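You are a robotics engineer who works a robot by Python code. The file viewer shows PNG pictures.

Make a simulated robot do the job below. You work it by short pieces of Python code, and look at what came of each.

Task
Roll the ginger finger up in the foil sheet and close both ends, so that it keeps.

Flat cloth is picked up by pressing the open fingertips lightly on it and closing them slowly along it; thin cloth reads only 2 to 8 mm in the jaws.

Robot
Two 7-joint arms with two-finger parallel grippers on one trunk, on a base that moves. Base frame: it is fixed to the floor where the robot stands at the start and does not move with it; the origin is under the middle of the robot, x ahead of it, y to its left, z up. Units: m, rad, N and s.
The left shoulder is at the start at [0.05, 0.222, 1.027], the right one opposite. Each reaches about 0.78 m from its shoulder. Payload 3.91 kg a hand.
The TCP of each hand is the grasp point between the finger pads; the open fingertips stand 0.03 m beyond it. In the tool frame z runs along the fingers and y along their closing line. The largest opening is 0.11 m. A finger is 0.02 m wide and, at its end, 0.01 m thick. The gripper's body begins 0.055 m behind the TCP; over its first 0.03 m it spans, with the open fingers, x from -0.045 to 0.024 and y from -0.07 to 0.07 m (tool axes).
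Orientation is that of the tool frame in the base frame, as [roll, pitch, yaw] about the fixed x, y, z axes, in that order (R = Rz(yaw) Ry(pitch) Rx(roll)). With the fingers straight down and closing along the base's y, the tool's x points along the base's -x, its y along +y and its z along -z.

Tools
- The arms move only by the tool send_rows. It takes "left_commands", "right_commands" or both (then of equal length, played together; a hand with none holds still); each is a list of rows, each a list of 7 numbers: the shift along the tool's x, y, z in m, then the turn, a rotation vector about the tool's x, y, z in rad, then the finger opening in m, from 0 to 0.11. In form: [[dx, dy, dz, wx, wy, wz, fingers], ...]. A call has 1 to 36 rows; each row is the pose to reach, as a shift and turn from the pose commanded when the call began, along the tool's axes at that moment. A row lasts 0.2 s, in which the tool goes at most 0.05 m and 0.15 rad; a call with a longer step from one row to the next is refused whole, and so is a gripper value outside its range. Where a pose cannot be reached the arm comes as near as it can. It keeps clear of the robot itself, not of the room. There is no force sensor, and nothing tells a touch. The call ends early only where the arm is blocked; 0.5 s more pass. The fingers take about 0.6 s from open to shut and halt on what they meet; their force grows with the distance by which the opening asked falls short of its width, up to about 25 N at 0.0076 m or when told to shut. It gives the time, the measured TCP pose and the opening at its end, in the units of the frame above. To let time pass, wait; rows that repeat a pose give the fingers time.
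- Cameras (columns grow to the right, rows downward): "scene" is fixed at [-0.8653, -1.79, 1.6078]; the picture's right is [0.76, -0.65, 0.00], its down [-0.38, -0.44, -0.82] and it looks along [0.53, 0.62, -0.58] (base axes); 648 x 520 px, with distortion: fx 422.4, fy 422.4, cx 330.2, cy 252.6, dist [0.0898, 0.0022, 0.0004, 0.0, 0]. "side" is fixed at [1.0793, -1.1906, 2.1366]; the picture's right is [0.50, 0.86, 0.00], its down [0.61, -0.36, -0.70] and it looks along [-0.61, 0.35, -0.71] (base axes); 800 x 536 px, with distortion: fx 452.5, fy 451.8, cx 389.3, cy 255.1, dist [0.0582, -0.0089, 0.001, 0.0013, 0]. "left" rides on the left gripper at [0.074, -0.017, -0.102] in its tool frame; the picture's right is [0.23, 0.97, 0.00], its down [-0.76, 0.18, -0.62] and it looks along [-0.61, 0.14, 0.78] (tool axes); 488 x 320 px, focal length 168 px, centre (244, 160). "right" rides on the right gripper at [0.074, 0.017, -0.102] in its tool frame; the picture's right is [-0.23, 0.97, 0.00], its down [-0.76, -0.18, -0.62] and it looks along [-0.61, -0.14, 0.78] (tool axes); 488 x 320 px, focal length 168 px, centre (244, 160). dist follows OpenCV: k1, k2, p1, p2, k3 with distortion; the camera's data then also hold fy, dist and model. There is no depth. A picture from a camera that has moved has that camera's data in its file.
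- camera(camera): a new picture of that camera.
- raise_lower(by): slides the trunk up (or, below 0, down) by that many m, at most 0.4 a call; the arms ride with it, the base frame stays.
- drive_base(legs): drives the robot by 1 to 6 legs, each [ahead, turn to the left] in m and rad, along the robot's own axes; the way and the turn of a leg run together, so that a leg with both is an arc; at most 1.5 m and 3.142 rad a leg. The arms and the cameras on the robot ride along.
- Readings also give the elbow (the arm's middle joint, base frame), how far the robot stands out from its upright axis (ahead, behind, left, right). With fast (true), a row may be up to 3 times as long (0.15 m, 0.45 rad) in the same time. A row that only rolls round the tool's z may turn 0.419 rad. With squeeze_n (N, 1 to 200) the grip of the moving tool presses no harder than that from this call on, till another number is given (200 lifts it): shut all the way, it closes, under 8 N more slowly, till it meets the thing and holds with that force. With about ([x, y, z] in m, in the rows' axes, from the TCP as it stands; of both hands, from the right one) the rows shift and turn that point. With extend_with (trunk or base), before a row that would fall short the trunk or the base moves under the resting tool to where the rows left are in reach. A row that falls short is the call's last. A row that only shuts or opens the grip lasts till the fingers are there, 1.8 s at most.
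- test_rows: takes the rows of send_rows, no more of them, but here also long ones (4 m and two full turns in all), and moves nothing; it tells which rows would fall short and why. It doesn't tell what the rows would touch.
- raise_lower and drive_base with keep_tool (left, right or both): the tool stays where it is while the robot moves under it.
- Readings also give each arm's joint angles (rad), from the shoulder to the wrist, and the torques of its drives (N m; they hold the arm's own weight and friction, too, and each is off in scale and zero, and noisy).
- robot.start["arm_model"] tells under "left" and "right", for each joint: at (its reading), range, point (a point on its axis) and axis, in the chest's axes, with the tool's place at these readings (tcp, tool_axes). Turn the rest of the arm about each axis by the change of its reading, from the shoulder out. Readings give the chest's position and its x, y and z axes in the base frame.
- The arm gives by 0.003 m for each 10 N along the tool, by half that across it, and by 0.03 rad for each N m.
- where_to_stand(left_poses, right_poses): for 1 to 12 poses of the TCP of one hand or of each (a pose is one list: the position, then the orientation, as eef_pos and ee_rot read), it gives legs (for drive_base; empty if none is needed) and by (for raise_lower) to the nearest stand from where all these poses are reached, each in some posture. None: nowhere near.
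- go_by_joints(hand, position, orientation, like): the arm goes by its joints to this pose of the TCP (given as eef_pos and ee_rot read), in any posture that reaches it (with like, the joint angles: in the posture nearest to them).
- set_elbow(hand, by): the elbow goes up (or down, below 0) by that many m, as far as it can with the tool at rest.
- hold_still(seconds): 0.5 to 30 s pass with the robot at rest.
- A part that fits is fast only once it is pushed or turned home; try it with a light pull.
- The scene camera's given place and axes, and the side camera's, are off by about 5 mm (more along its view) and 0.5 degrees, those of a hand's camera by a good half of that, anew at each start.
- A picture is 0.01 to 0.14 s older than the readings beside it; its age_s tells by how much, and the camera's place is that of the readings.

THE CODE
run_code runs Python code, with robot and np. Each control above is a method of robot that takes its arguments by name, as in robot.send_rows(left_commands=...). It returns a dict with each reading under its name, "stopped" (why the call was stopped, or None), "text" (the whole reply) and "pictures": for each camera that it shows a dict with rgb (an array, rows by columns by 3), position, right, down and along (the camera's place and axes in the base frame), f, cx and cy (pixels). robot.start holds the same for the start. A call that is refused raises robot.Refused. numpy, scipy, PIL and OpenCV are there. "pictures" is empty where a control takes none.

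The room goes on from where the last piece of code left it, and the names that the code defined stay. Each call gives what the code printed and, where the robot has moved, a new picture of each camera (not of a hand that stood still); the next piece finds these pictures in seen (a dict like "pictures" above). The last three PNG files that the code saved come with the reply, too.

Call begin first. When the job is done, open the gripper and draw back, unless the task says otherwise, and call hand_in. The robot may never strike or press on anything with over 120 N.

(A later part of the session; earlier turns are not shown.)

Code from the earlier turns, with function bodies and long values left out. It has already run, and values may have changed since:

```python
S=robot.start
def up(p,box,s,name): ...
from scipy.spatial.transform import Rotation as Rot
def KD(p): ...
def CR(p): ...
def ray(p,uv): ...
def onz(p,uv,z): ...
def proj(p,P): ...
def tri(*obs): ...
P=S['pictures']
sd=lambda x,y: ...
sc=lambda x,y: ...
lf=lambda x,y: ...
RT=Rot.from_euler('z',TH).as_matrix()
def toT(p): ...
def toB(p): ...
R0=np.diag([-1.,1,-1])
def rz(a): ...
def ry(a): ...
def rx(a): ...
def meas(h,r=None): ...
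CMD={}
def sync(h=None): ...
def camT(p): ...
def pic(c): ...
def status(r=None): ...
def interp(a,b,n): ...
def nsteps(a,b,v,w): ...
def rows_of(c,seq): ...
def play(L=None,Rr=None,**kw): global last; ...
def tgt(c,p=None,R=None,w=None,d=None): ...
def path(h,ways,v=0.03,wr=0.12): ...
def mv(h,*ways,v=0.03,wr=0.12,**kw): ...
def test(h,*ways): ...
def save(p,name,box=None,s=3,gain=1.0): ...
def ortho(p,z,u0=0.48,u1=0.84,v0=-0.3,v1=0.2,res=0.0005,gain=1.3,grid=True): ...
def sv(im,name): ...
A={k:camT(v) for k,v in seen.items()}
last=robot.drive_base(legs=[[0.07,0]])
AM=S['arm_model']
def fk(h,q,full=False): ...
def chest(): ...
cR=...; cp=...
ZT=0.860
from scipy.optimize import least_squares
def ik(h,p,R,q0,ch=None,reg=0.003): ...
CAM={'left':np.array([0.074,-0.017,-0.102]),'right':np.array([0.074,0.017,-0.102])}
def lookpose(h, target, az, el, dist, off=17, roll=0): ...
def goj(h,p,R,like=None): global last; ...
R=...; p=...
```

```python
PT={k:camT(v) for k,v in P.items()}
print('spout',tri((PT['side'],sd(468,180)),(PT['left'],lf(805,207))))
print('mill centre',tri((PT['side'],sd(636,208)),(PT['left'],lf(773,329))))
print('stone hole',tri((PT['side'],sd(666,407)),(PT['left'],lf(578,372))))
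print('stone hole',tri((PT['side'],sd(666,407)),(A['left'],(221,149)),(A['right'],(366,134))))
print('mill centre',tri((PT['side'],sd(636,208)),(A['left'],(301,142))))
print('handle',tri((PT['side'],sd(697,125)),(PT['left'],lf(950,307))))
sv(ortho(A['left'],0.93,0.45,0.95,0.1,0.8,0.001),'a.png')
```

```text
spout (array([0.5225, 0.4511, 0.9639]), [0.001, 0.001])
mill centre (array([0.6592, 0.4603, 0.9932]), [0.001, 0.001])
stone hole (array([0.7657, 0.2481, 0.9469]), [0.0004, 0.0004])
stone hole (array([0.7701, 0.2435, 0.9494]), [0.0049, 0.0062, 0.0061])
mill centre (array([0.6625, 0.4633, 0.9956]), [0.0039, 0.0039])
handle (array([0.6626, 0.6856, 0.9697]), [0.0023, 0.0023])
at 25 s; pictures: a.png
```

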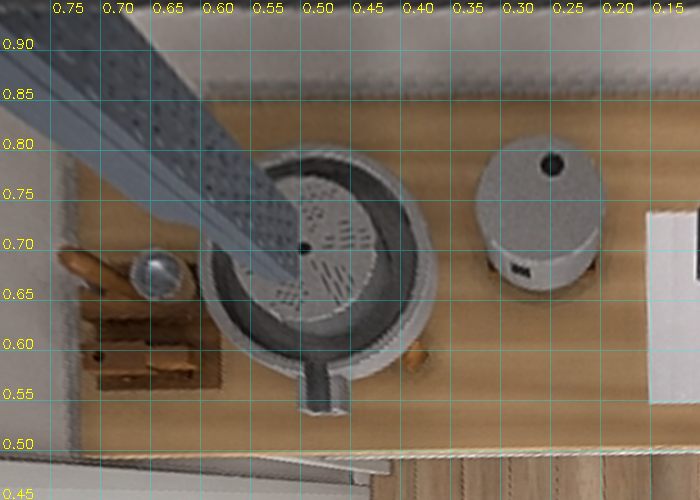

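```python
p,R=lookpose('left',[0.58,0.01,0.87],-90,55,.33)
q,e1,e2,el_=ik('left',p+[0,0.03,0.12],R,[0.5,1.0,0,2.0,-1,1.3,-1]);print(p,q,e1,e2,el_)
goj('left',p+[0,0.03,0.12],R,like=q)
status()
mv('left',dict(p=p))
status()
a=pic('left');save(a,'a.png',s=2.5,gain=1.2);sv(ortho(a,ZT),'b.png')
```

```text
[0.563      0.16446208 1.01920991] [ 0.97074977  0.9922023  -0.28870503  1.9834488  -0.99553973  1.64008867
 -0.51879055] 4.728131151020389e-06 1.1811477820133189e-05 [0.4063551  0.4680221  1.04770149]
left p [0.5635 0.1939 1.1386] err [ 0.5 -0.6 -0.6] rerr [-0.002 -0.002  0.005] w 0.1099 z [ 0.   -0.79 -0.61] y [-1. -0. -0.] q [-0.17  2.15  0.29  1.98 -0.11  1.08 -1.37] elb [0.31 0.47 1.29]
right p [ 0.6302 -0.2011  0.9178] err [ 0.2 -1.1  2.3] rerr [-0.001 -0.001 -0.003] w 0.0 z [ 0. -0. -1.] y [ 1. -0.  0.] q [ 1.88  0.81 -2.02  1.9  -1.44  1.3  -0.55] elb [ 0.46 -0.43  1.18]
left p [0.5628 0.1641 1.0196] err [-0.2 -0.3  0.4] rerr [-0.004 -0.005  0.002] w 0.1099 z [ 0.   -0.79 -0.61] y [-1.   -0.   -0.01] q [-0.51  2.12  0.32  2.13 -0.2   0.74 -1.54] elb [0.35 0.47 1.26]
right p [ 0.6301 -0.201   0.9179] err [ 0.1 -1.   2.4] rerr [-0.001  0.001 -0.004] w 0.0 z [-0. -0. -1.] y [ 1. -0. -0.] q [ 1.88  0.81 -2.02  1.9  -1.44  1.3  -0.55] elb [ 0.46 -0.43  1.18]
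at 28 s; pictures: scene, left, side, a.png, b.png
```

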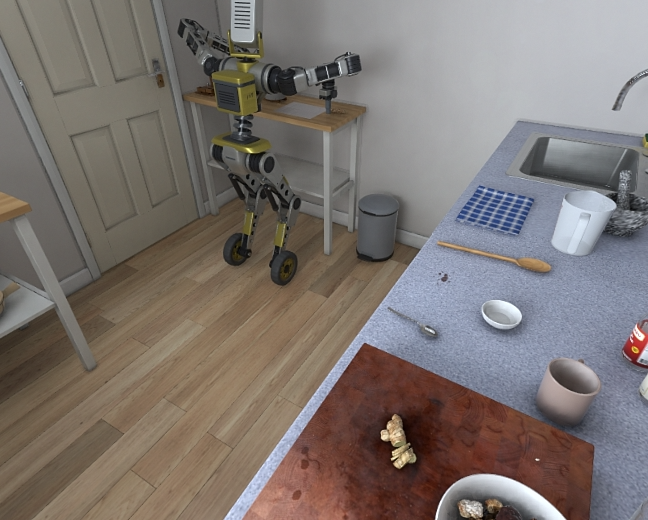

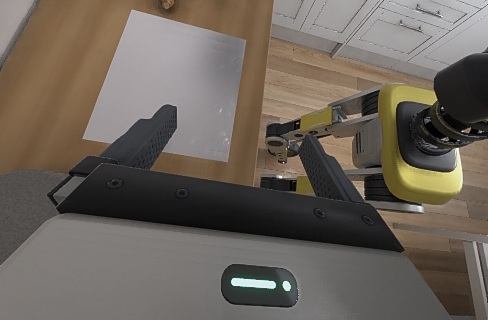

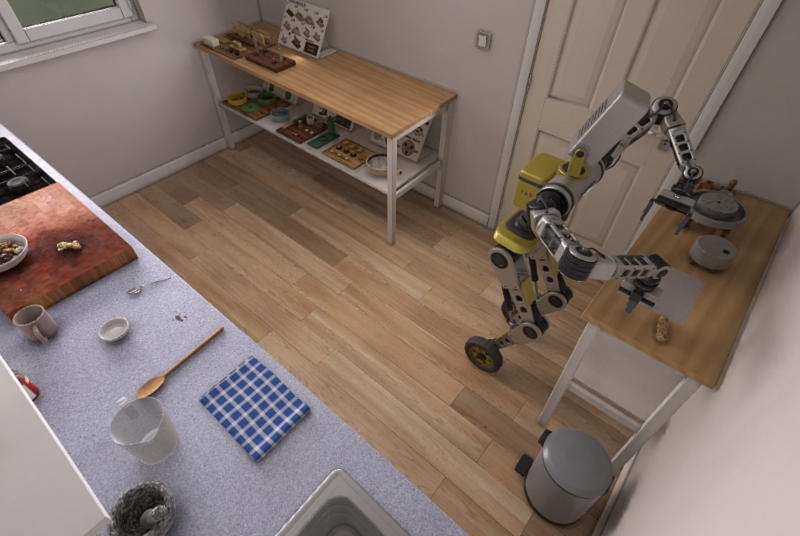

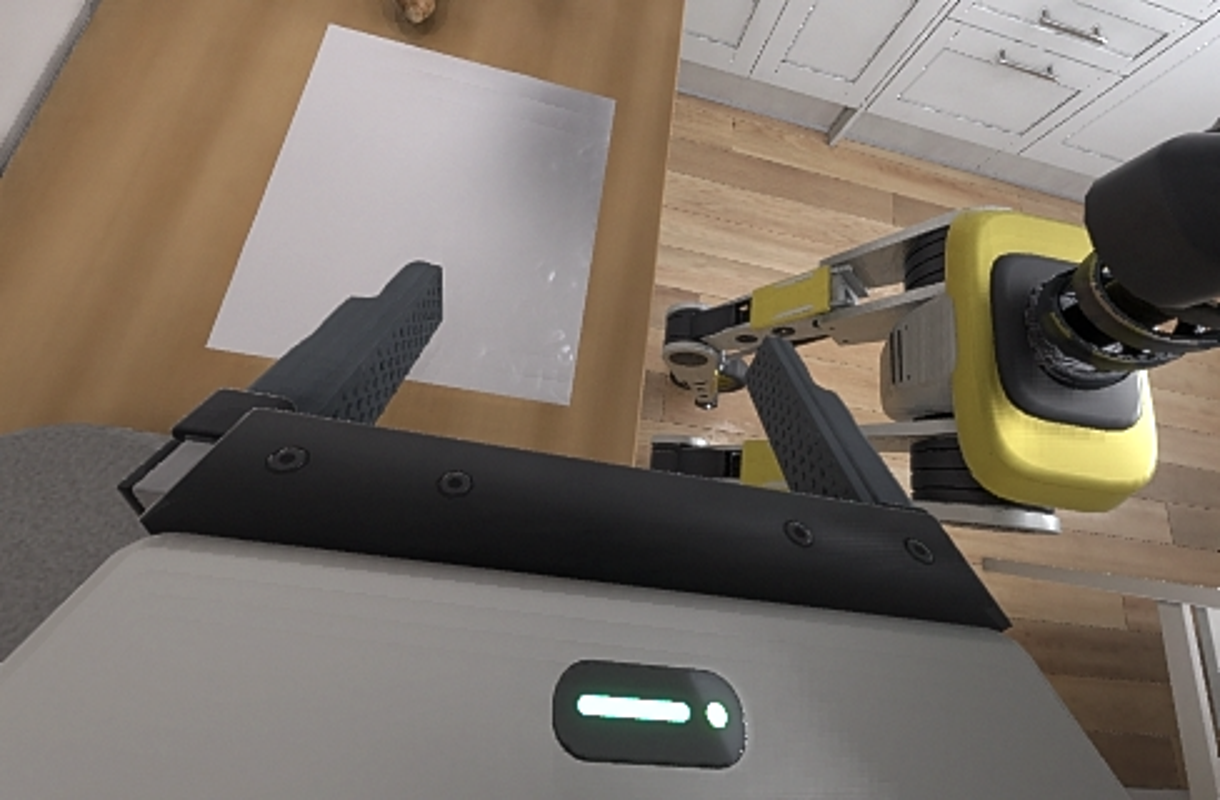

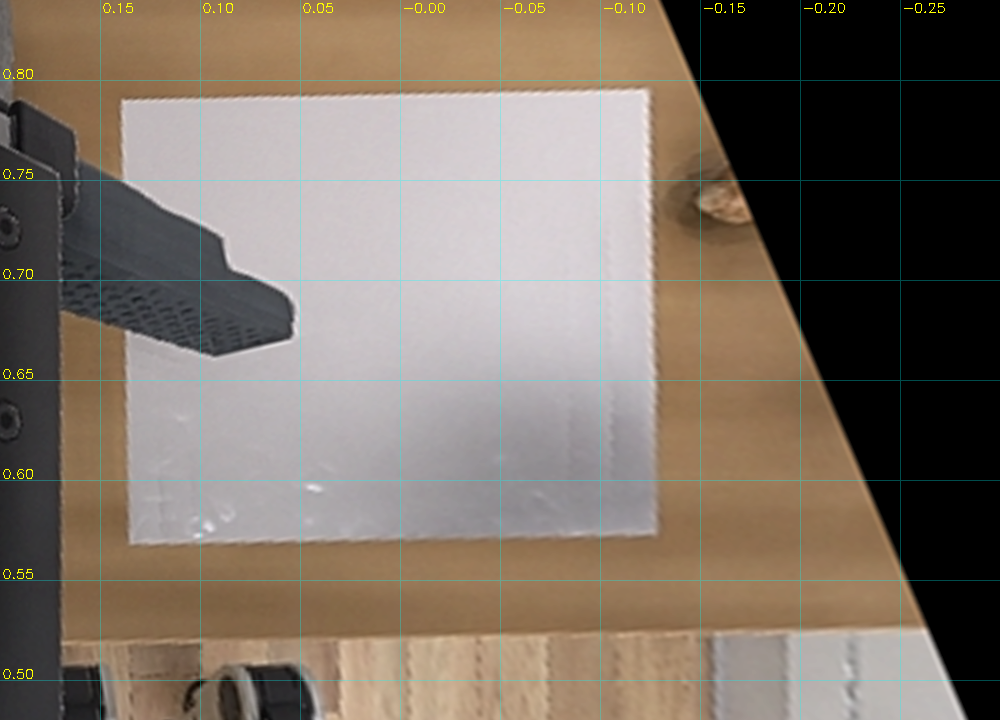

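```python
mv('left',dict(d=[0,0.05,0.02]))
mv('right',dict(d=[0,0,0.05]),dict(p=[0.63,-0.05,0.97],R=R0,w=0.10),dict(p=[0.63,0.005,0.91]))
status()
mv('right',dict(p=[0.63,0.005,0.896],v=0.005),dict(p=[0.63,0.005,0.8885],v=0.002))
status();print(last['right_joint torques'])
mv('right',dict(d=[-0.02,0,0],v=0.003))
status();print(last['right_joint torques'])
a=pic('left');save(a,'a.png',s=2.5,gain=1.2);sv(ortho(a,ZT),'b.png')
```

```text
left p [0.5634 0.2141 1.0387] err [ 0.4 -0.4 -0.5] rerr [-0.    -0.005  0.001] w 0.1099 z [ 0.   -0.79 -0.62] y [-1. -0. -0.] q [-0.31  2.04  0.16  2.05 -0.25  0.94 -1.54] elb [0.32 0.49 1.24]
right p [0.6311 0.0047 0.9088] err [ 1.1 -0.3 -1.2] rerr [-0.002 -0.     0.001] w 0.0996 z [ 0. -0. -1.] y [-0.  1. -0.] q [ 1.73  0.21 -1.84  1.6  -1.42  1.33 -1.79] elb [ 0.55 -0.26  1.16]
left p [0.5633 0.2141 1.0388] err [ 0.3 -0.4 -0.4] rerr [-0.    -0.005  0.001] w 0.1099 z [ 0.   -0.79 -0.62] y [-1. -0. -0.] q [-0.31  2.03  0.16  2.05 -0.25  0.94 -1.54] elb [0.32 0.49 1.24]
right p [0.6301 0.0043 0.8914] err [ 0.1 -0.7  2.9] rerr [-0.001 -0.002  0.001] w 0.0996 z [ 0. -0. -1.] y [-0.  1. -0.] q [ 1.7   0.2  -1.86  1.59 -1.45  1.3  -1.79] elb [ 0.55 -0.26  1.16]
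[9.61, 0.47, 3.77, 0.92, -0.29, -0.47, -0.09]
left p [0.5634 0.2142 1.0386] err [ 0.4 -0.3 -0.6] rerr [-0.    -0.005  0.001] w 0.1099 z [ 0.   -0.79 -0.62] y [-1. -0. -0.] q [-0.31  2.03  0.16  2.05 -0.25  0.94 -1.54] elb [0.32 0.49 1.24]
right p [0.6106 0.0053 0.8919] err [0.6 0.3 3.4] rerr [-0.002 -0.004 -0.002] w 0.0996 z [ 0. -0. -1.] y [ 0.  1. -0.] q [ 1.7   0.21 -1.86  1.67 -1.47  1.3  -1.72] elb [ 0.55 -0.27  1.16]
[9.8, 0.53, 3.72, 1.15, 0.13, -0.16, -0.12]
at 37 s; pictures: scene, right, left, side, a.png, b.png
```

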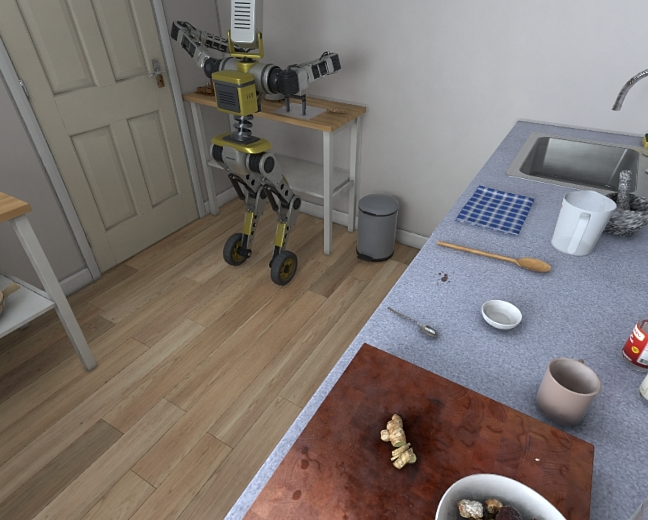

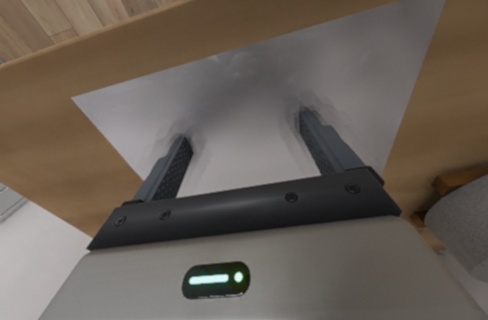

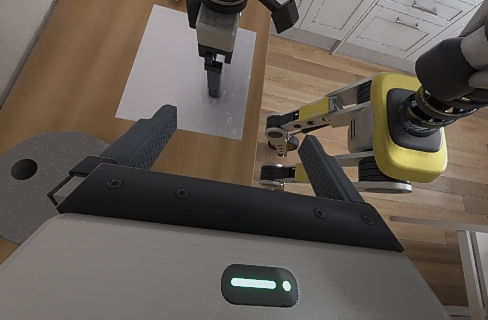

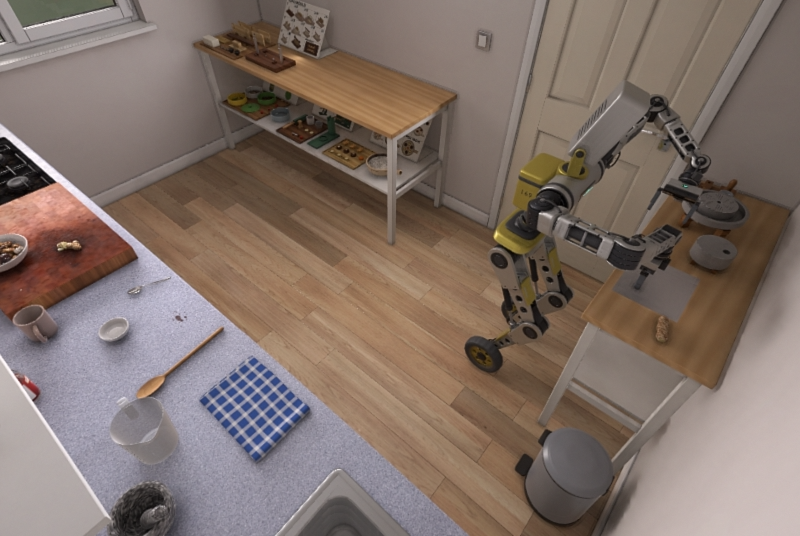

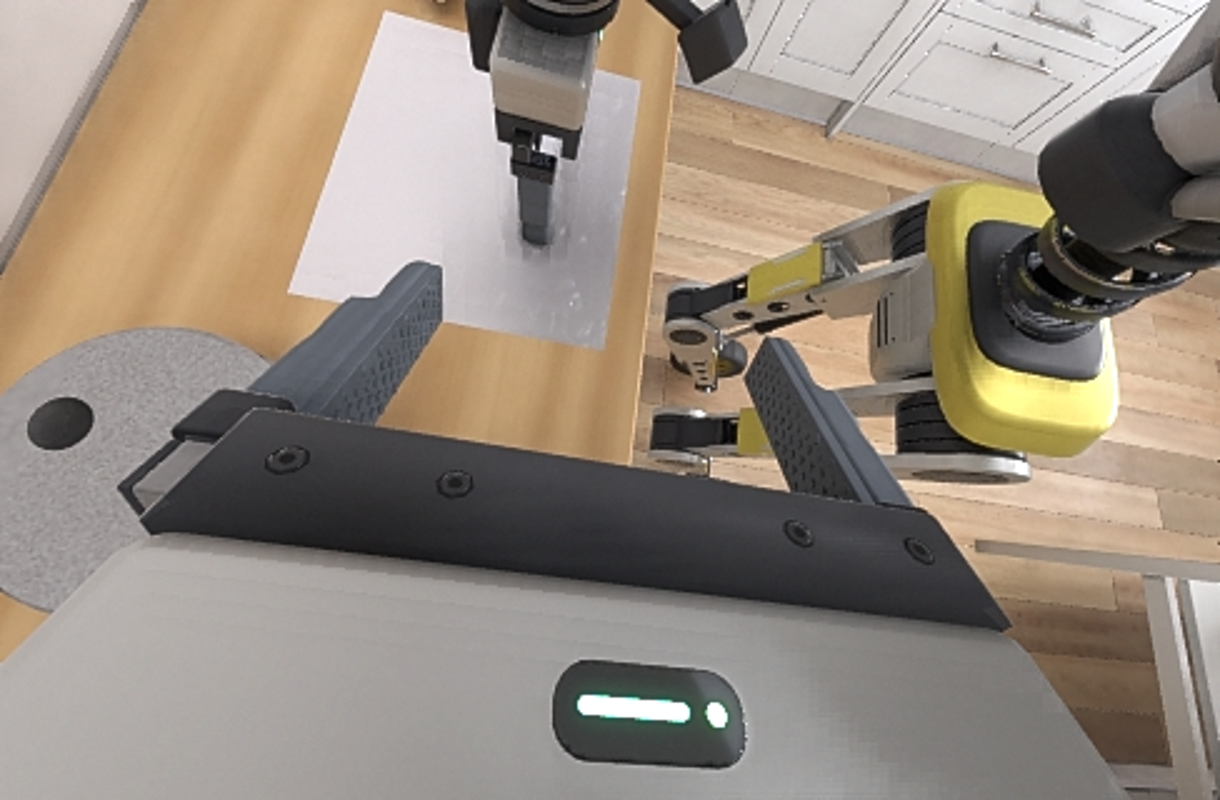

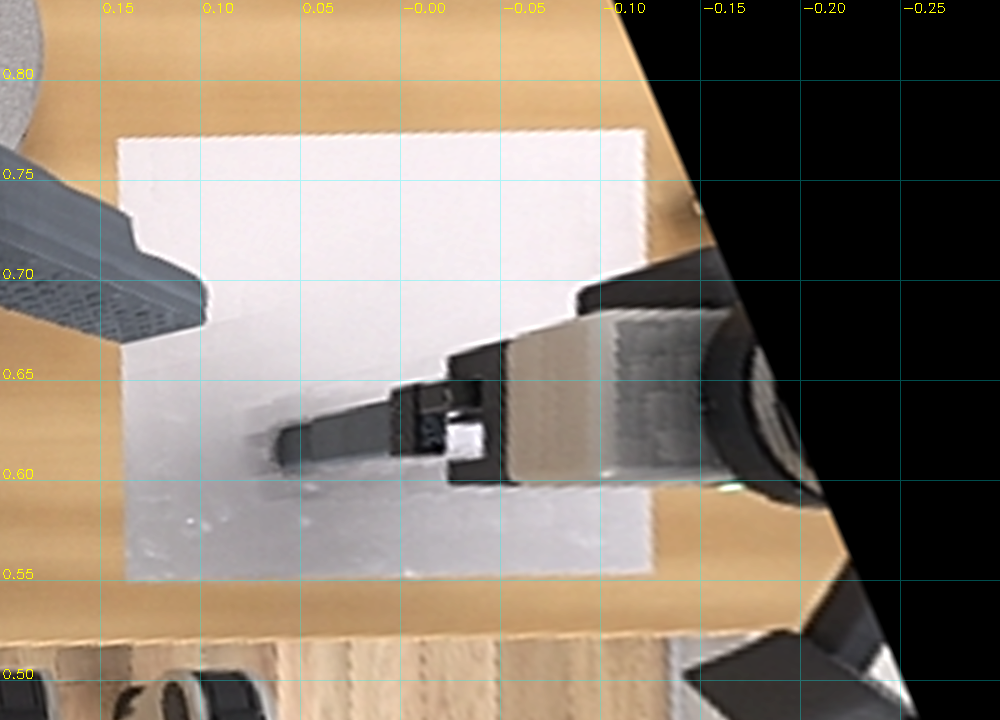

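```python
mv('right',dict(d=[-0.058,0,0.0005],v=0.004))
status()
a1=pic('left');a1r=last
mv('right',dict(d=[0,0,0.02],v=0.005),dict(d=[0,0,0.08]))
a=pic('left');save(a,'a.png',s=2.5,gain=1.1);sv(ortho(a,ZT,0.44,0.8,gain=1.1),'b.png')
b=pic('right');sv(ortho(b,ZT,0.44,0.8),'c.png')
```

```text
left p [0.5634 0.2142 1.0386] err [ 0.4 -0.3 -0.6] rerr [-0.    -0.005  0.001] w 0.1099 z [ 0.   -0.79 -0.62] y [-1. -0. -0.] q [-0.3   2.04  0.16  2.05 -0.24  0.95 -1.54] elb [0.32 0.49 1.24]
right p [0.553  0.0043 0.891 ] err [ 1.  -0.7  2. ] rerr [-0.001 -0.003 -0.   ] w 0.0996 z [ 0. -0. -1.] y [ 0.  1. -0.] q [ 1.75  0.23 -1.88  1.9  -1.49  1.26 -1.52] elb [ 0.55 -0.27  1.17]
at 42 s; pictures: scene, right, side, a.png, b.png, c.png
```

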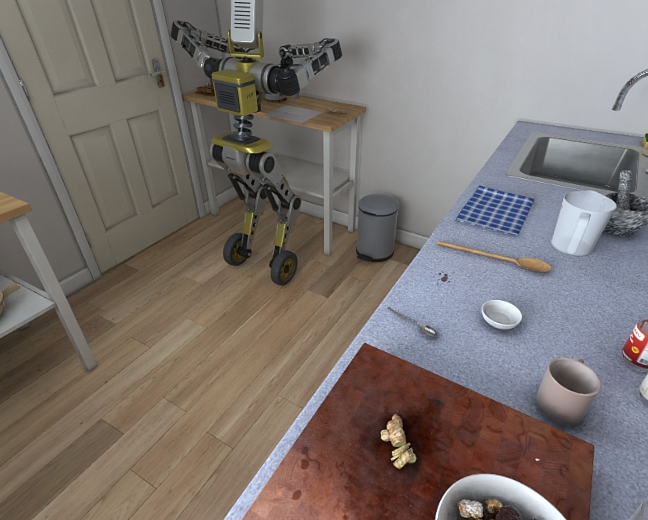

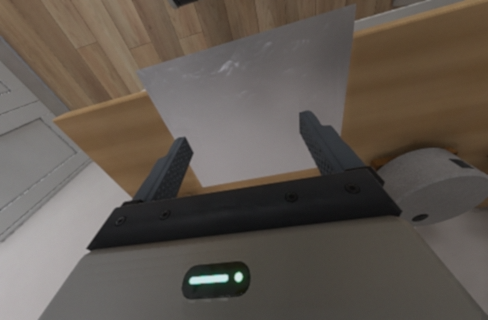

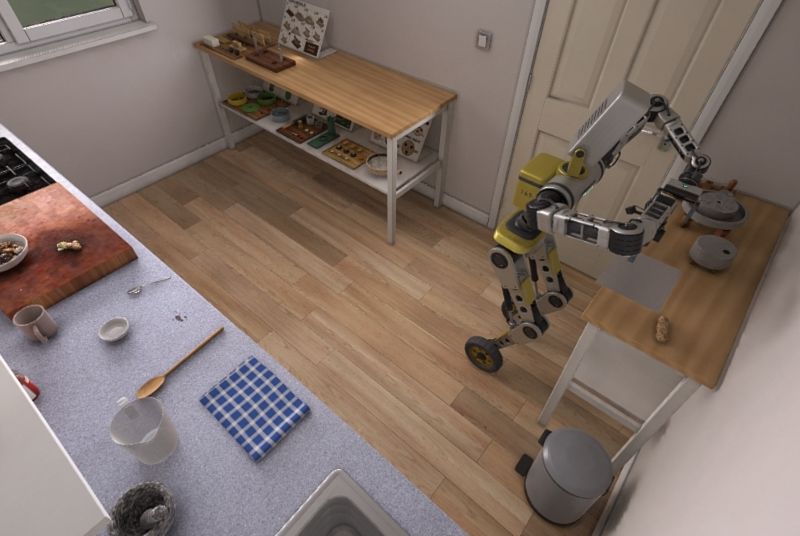

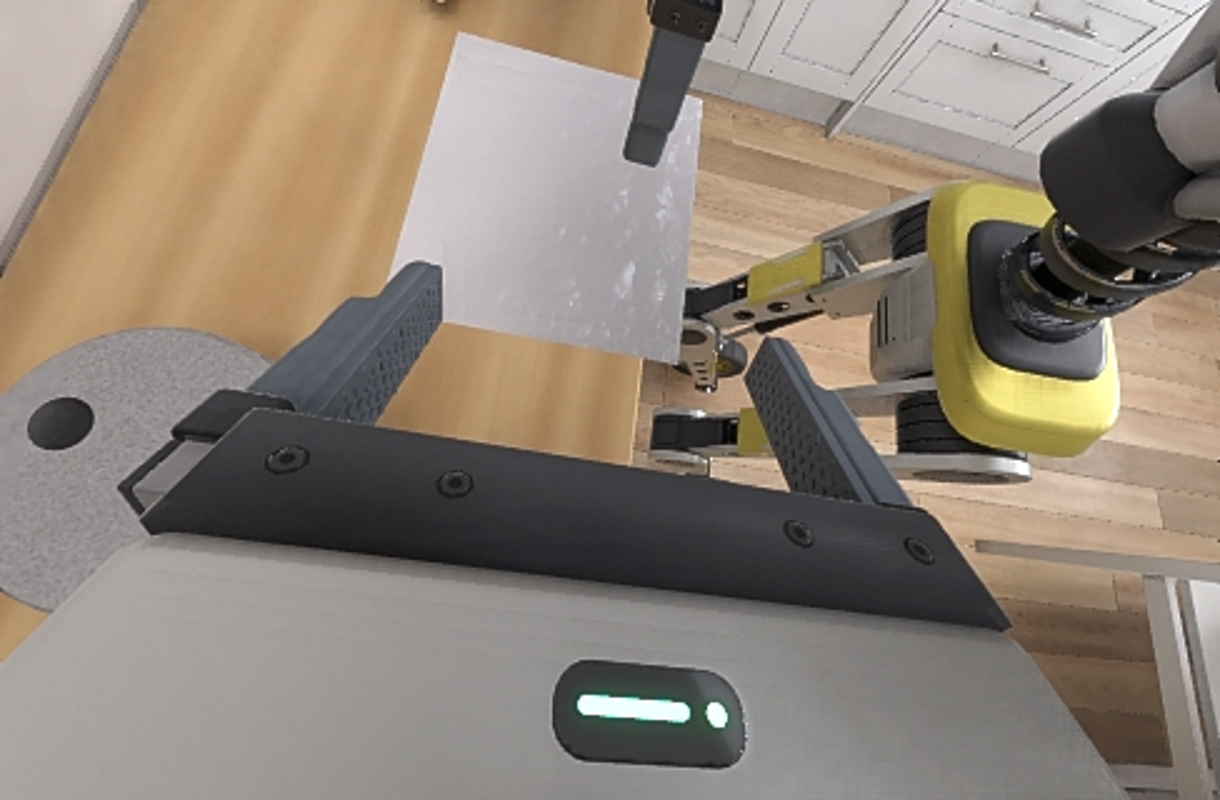

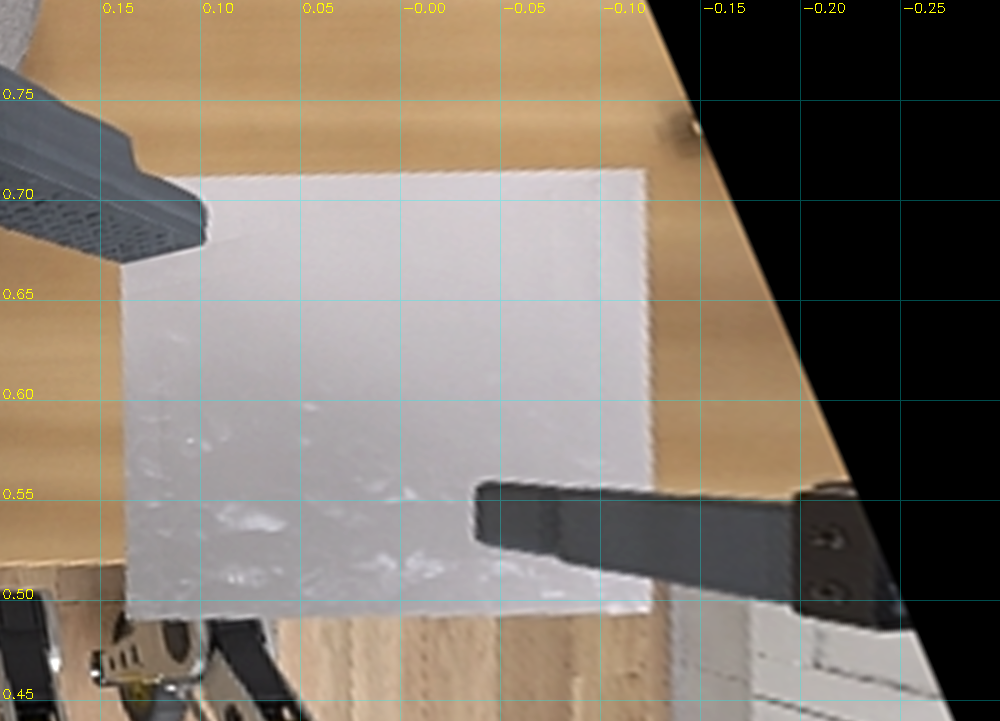

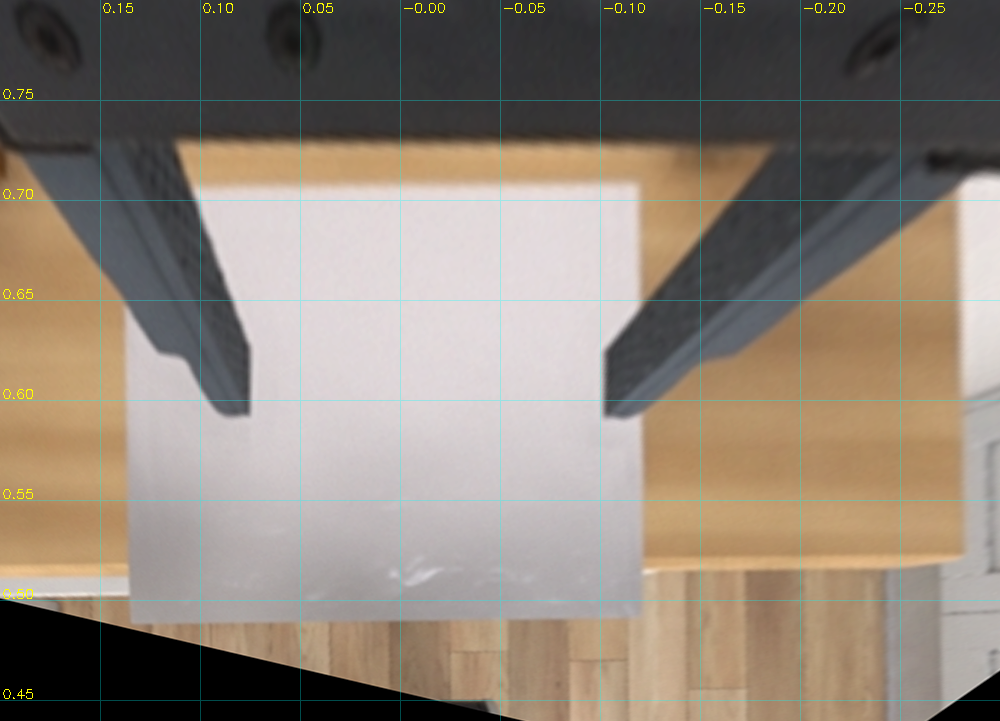

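```python
mv('right',dict(p=[0.65,-0.12,0.99],R=rz(-50)@R0,w=0.07),dict(p=[0.741,-0.187,0.95],R=rz(-90+13.8)@R0))
status()
b=pic('right');sv(ortho(b,0.8755,0.66,0.82,-0.28,-0.08,0.00025),'b.png')
```

```text
left p [0.5634 0.2141 1.0387] err [ 0.4 -0.4 -0.5] rerr [-0.    -0.005  0.001] w 0.1099 z [ 0.   -0.79 -0.62] y [-1. -0. -0.] q [-0.3   2.04  0.16  2.05 -0.25  0.95 -1.54] elb [0.32 0.49 1.25]
right p [ 0.7413 -0.1883  0.9508] err [ 0.3 -1.3  0.8] rerr [-0.002  0.001  0.002] w 0.0699 z [-0. -0. -1.] y [ 0.97  0.24 -0.  ] q [ 1.81  0.55 -1.92  1.33 -1.32  1.42 -1.09] elb [ 0.51 -0.36  1.18]
at 45 s; pictures: scene, right, side, b.png
```

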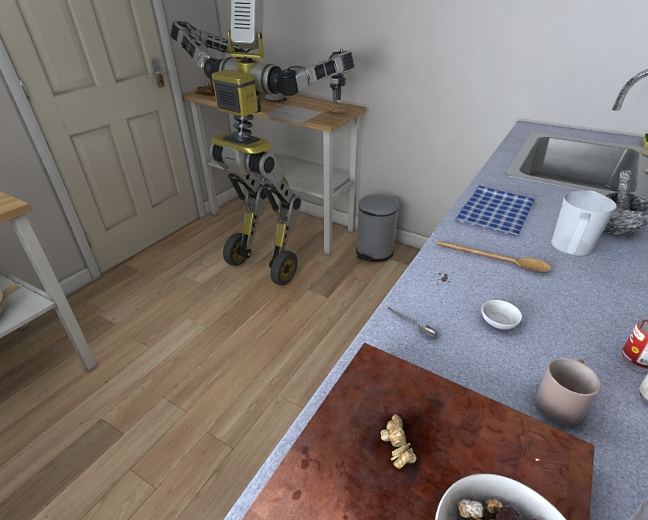

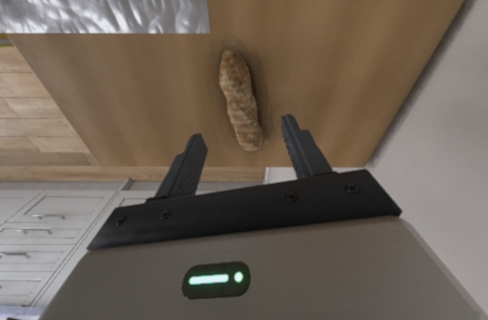

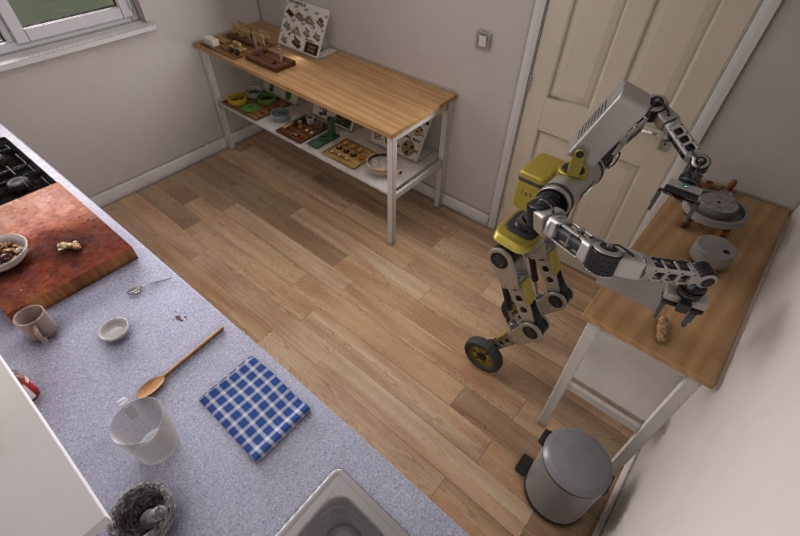

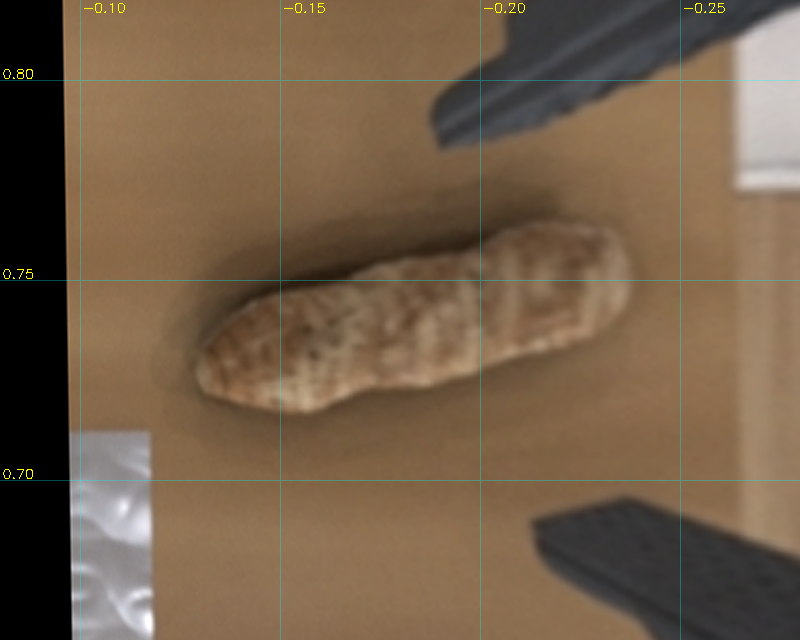

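```python
mv('right',dict(p=[0.7403,-0.184,0.92]),dict(p=[0.7403,-0.184,0.894],v=0.01))
mv('right',dict(w=0.04,n=2),dict(w=0.0,n=4),squeeze_n=12)
status()
mv('right',dict(d=[0,0,0.02],v=0.008),dict(d=[0,0,0.04]))
status()
```

```text
left p [0.5636 0.2141 1.0386] err [ 0.6 -0.3 -0.6] rerr [-0.    -0.005  0.002] w 0.1099 z [ 0.   -0.79 -0.62] y [-1. -0. -0.] q [-0.31  2.03  0.16  2.05 -0.25  0.94 -1.55] elb [0.32 0.49 1.25]
right p [ 0.7399 -0.1833  0.8939] err [-0.4  0.7 -0.1] rerr [-0.004 -0.001 -0.003] w 0.0334 z [ 0. -0. -1.] y [ 0.97  0.24 -0.  ] q [ 1.72  0.53 -1.96  1.32 -1.37  1.31 -1.07] elb [ 0.52 -0.36  1.16]
left p [0.5636 0.2141 1.0385] err [ 0.6 -0.3 -0.7] rerr [-0.    -0.005  0.002] w 0.1099 z [ 0.   -0.79 -0.62] y [-1. -0. -0.] q [-0.31  2.03  0.16  2.05 -0.25  0.94 -1.55] elb [0.32 0.49 1.25]
right p [ 0.7395 -0.1842  0.9528] err [-0.8 -0.2 -1.2] rerr [-0.004 -0.001 -0.003] w 0.0334 z [ 0. -0. -1.] y [ 0.97  0.24 -0.  ] q [ 1.81  0.54 -1.91  1.33 -1.32  1.42 -1.08] elb [ 0.52 -0.36  1.18]
at 51 s; pictures: scene, right, side
```

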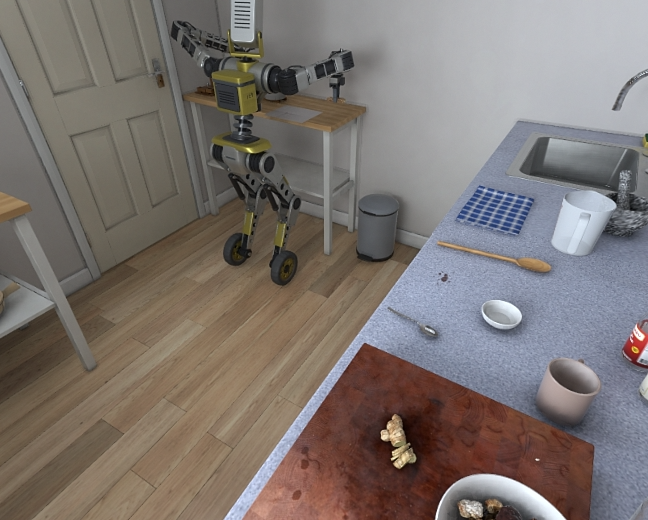

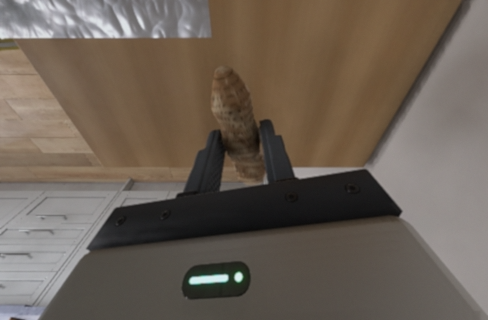

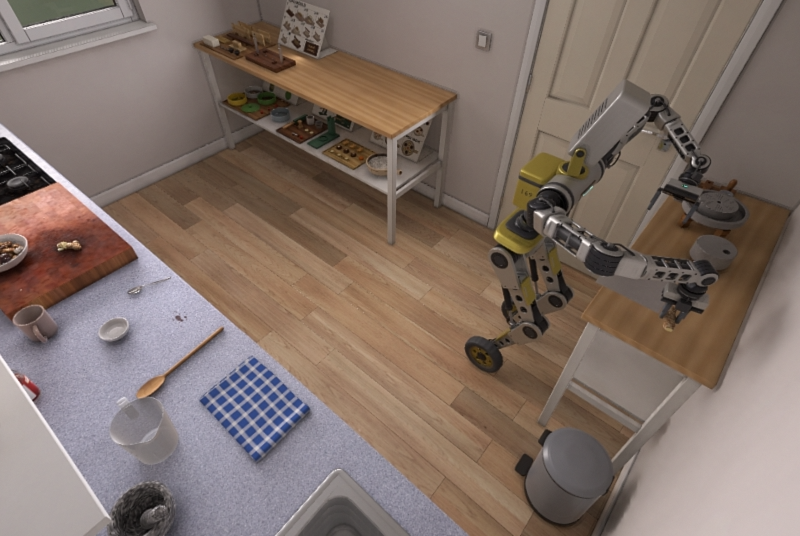

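```python
RA=rz(0.9)
RD=RA@rz(-90)@R0
mv('right',dict(p=[0.575,0.007,0.95],R=RD),dict(p=[0.575,0.007,0.90],v=0.01))
status()
a=pic('left');save(a,'a.png',(100,0,340,160),s=5,gain=1.1)
b=pic('right');sv(ortho(b,0.882,0.48,0.68,-0.14,0.16,0.0003),'b.png')
```

```text
left p [0.5637 0.2141 1.0386] err [ 0.7 -0.4 -0.6] rerr [-0.    -0.005  0.002] w 0.1099 z [ 0.   -0.79 -0.62] y [-1. -0. -0.] q [-0.31  2.03  0.16  2.05 -0.25  0.94 -1.55] elb [0.32 0.49 1.25]
right p [0.5744 0.0063 0.8995] err [-0.6 -0.7 -0.5] rerr [ 0.001 -0.003 -0.001] w 0.0334 z [ 0.  0. -1.] y [1.   0.02 0.  ] q [ 1.82  0.2  -1.95  1.81 -1.4   1.2  -0.05] elb [ 0.55 -0.26  1.19]
at 54 s; pictures: scene, right, side, a.png, b.png
```

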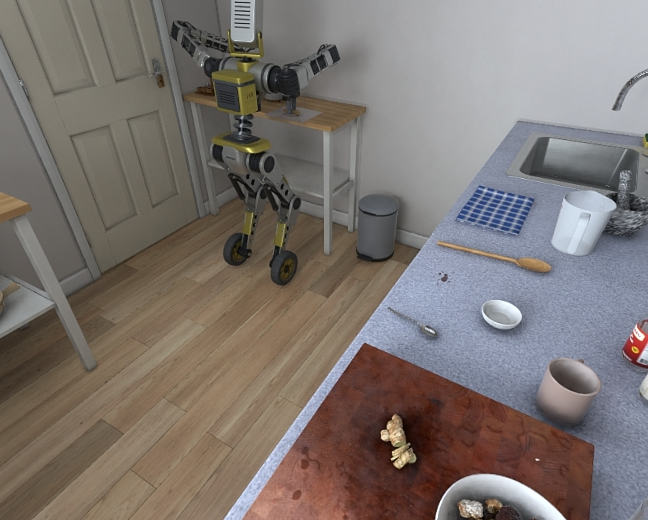

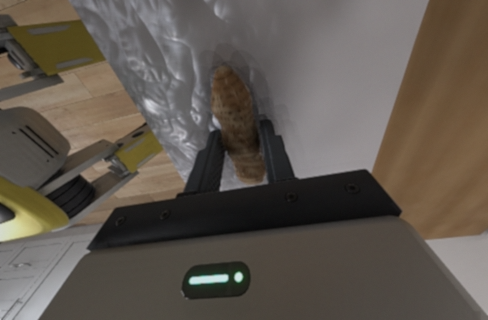

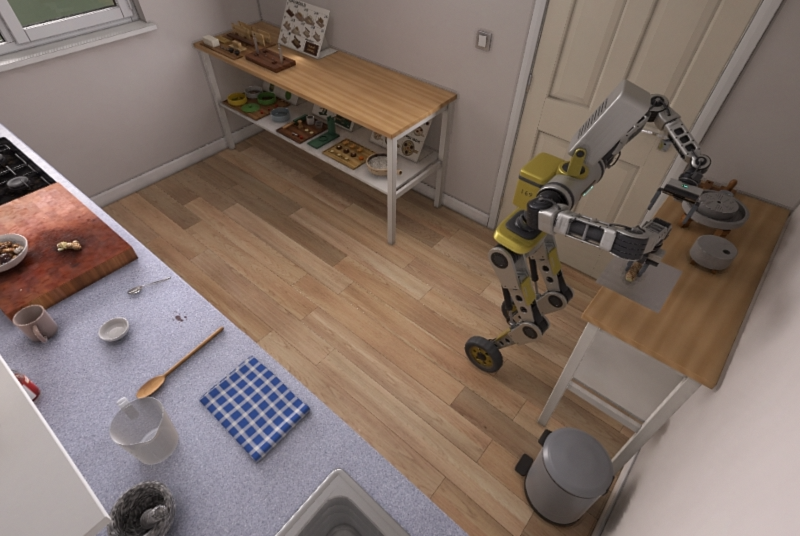

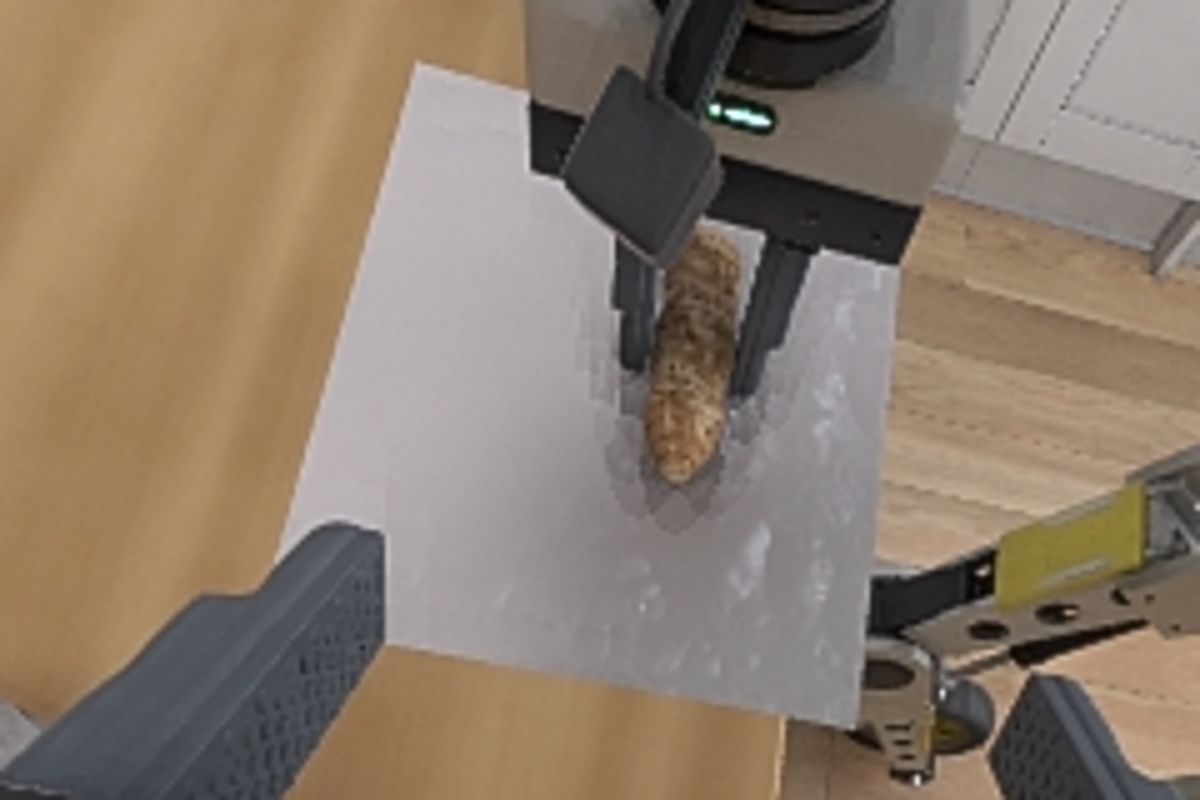

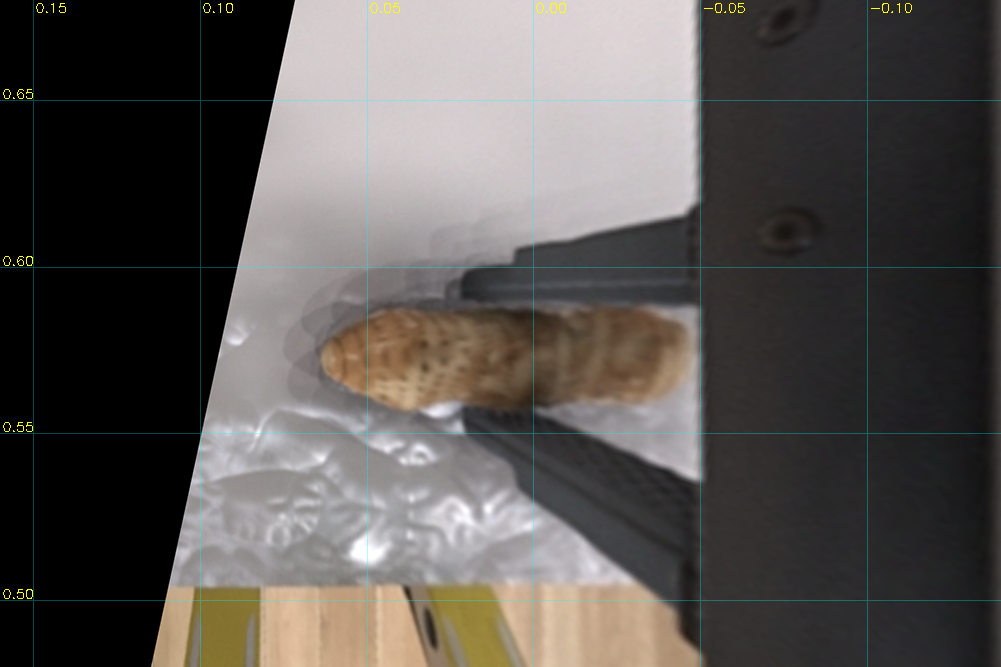

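```python
mv('right',dict(p=[0.575,0.007,0.8945],v=0.002))
status()
mv('right',dict(w=0.036,n=2),dict(w=0.05,n=4))
mv('right',dict(d=[0,0,0.04],v=0.01),dict(d=[0,0,0.04],w=0.08))
a=pic('left');save(a,'a.png',(100,0,340,160),s=5,gain=1.1)
b=pic('right');sv(ortho(b,0.877,0.46,0.72,-0.14,0.16,0.0003),'b.png')
def RP(th): return RA@ry(-th)@rz(-90)@R0   # th>0: fingers point ahead and down
print(RP(60)[:,2],RP(60)[:,1])
def tip(P_,R): return np.array(P_)-0.03*R[:,2]
cp,cR=chest()
for back,dz in [(0,0),(0.05,0),(0.1,0),(0.1,-0.05),(0.05,0.08)]:
    q=np.array(last['right_joint angles']);print('back',back,dz)
    for th,P_ in [(30,[0.53,0.007,0.92]),(65,[0.48,0.007,0.86]),(0,[0.56,0.007,0.92]),(-45,[0.6,0.007,0.89]),(-45,[0.7,0.007,0.88])]:
        R=RP(th);q,e1,e2,el_=ik('right',tip(P_,R),R,q,ch=(cp+[-back,0,dz],cR));print(th,q.round(2),round(e1,3),round(e2,2),el_.round(2))
```

```text
left p [0.5635 0.2141 1.0386] err [ 0.5 -0.3 -0.6] rerr [-0.    -0.005  0.002] w 0.1099 z [ 0.   -0.79 -0.62] y [-1. -0. -0.] q [-0.31  2.03  0.16  2.05 -0.25  0.94 -1.55] elb [0.32 0.49 1.25]
right p [0.576  0.0059 0.8947] err [ 1.  -1.1  0.2] rerr [ 0.001 -0.004 -0.001] w 0.0334 z [ 0.  0. -1.] y [1.   0.02 0.  ] q [ 1.81  0.19 -1.96  1.81 -1.41  1.19 -0.05] elb [ 0.55 -0.26  1.19]
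[ 0.86591856  0.01360294 -0.5       ] [0.49993832 0.00785366 0.8660254 ]
back 0 0
30 [ 1.96  0.09 -1.88  2.28 -1.89  1.41  0.65] 0.0 0.0 [ 0.53 -0.23  1.23]
65 [ 1.66 -0.37 -2.29  2.3  -2.44  1.98  1.24] 0.029 0.07 [ 0.53 -0.1   1.14]
0 [ 1.53  0.26 -1.48  1.87 -1.59  1.66  0.01] 0.0 0.0 [ 0.55 -0.28  1.12]
-45 [ 1.42 -0.05 -1.6   0.78 -1.07  1.98 -0.66] 0.0 0.0 [ 0.55 -0.19  1.08]
-45 [ 1.53 -0.3  -2.54  0.23 -0.31  1.98 -1.11] 0.049 0.08 [ 0.54 -0.12  1.1 ]
back 0.05 0
30 [ 1.95  0.15 -1.93  2.15 -1.91  1.33  0.48] 0.0 0.0 [ 0.48 -0.25  1.23]
65 [ 1.66 -0.37 -2.33  2.23 -2.47  1.98  1.21] 0.0 0.0 [ 0.48 -0.1   1.14]
0 [ 1.53  0.24 -1.48  1.67 -1.6   1.65 -0.16] 0.0 0.0 [ 0.5  -0.27  1.12]
-45 [ 1.57 -0.31 -2.54  0.32 -0.27  1.98 -1.06] 0.014 0.03 [ 0.49 -0.12  1.11]
-45 [ 1.52 -0.29 -2.54  0.17 -0.33  1.98 -1.14] 0.087 0.14 [ 0.49 -0.13  1.1 ]
back 0.1 0
30 [ 1.94  0.18 -1.96  2.   -1.9   1.25  0.32] 0.0 0.0 [ 0.43 -0.26  1.23]
65 [ 1.66 -0.21 -2.32  2.16 -2.61  1.86  1.04] 0.0 0.0 [ 0.44 -0.14  1.14]
0 [ 1.52  0.19 -1.47  1.45 -1.63  1.66 -0.33] 0.0 0.0 [ 0.45 -0.26  1.12]
-45 [ 1.56 -0.29 -2.54  0.25 -0.29  1.98 -1.1 ] 0.049 0.08 [ 0.44 -0.13  1.11]
-45 [ 1.52 -0.26 -2.32  0.14 -0.56  1.97 -1.16] 0.125 0.19 [ 0.44 -0.13  1.1 ]
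back 0.1 -0.05
30 [ 2.06  0.21 -1.9   2.   -1.75  1.27  0.24] 0.0 0.0 [ 0.42 -0.27  1.21]
65 [ 1.84 -0.2  -2.21  2.26 -2.47  1.84  1.04] 0.0 0.0 [ 0.44 -0.15  1.14]
0 [ 1.62  0.18 -1.43  1.43 -1.54  1.72 -0.34] 0.0 0.0 [ 0.45 -0.26  1.1 ]
-45 [ 1.69 -0.26 -2.54  0.38 -0.23  1.98 -1.06] 0.047 0.09 [ 0.44 -0.13  1.09]
-45 [ 1.63 -0.26 -2.54  0.21 -0.3   1.98 -1.14] 0.12 0.2 [ 0.44 -0.14  1.08]
back 0.05 0.08
30 [ 1.73  0.11 -2.05  2.1  -2.17  1.34  0.56] 0.0 0.0 [ 0.5  -0.24  1.24]
65 [ 1.36 -0.33 -2.5   2.01 -2.72  1.98  1.14] 0.0 0.0 [ 0.47 -0.11  1.13]
0 [ 1.39  0.24 -1.58  1.65 -1.75  1.54 -0.18] 0.0 0.0 [ 0.49 -0.27  1.15]
-45 [ 1.3  -0.32 -1.73  0.14 -1.18  1.98 -1.08] 0.024 0.04 [ 0.47 -0.11  1.13]
-45 [ 1.34 -0.26 -1.74  0.14 -1.2   1.91 -1.14] 0.097 0.16 [ 0.48 -0.13  1.14]
at 58 s; pictures: scene, right, side, a.png, b.png
```

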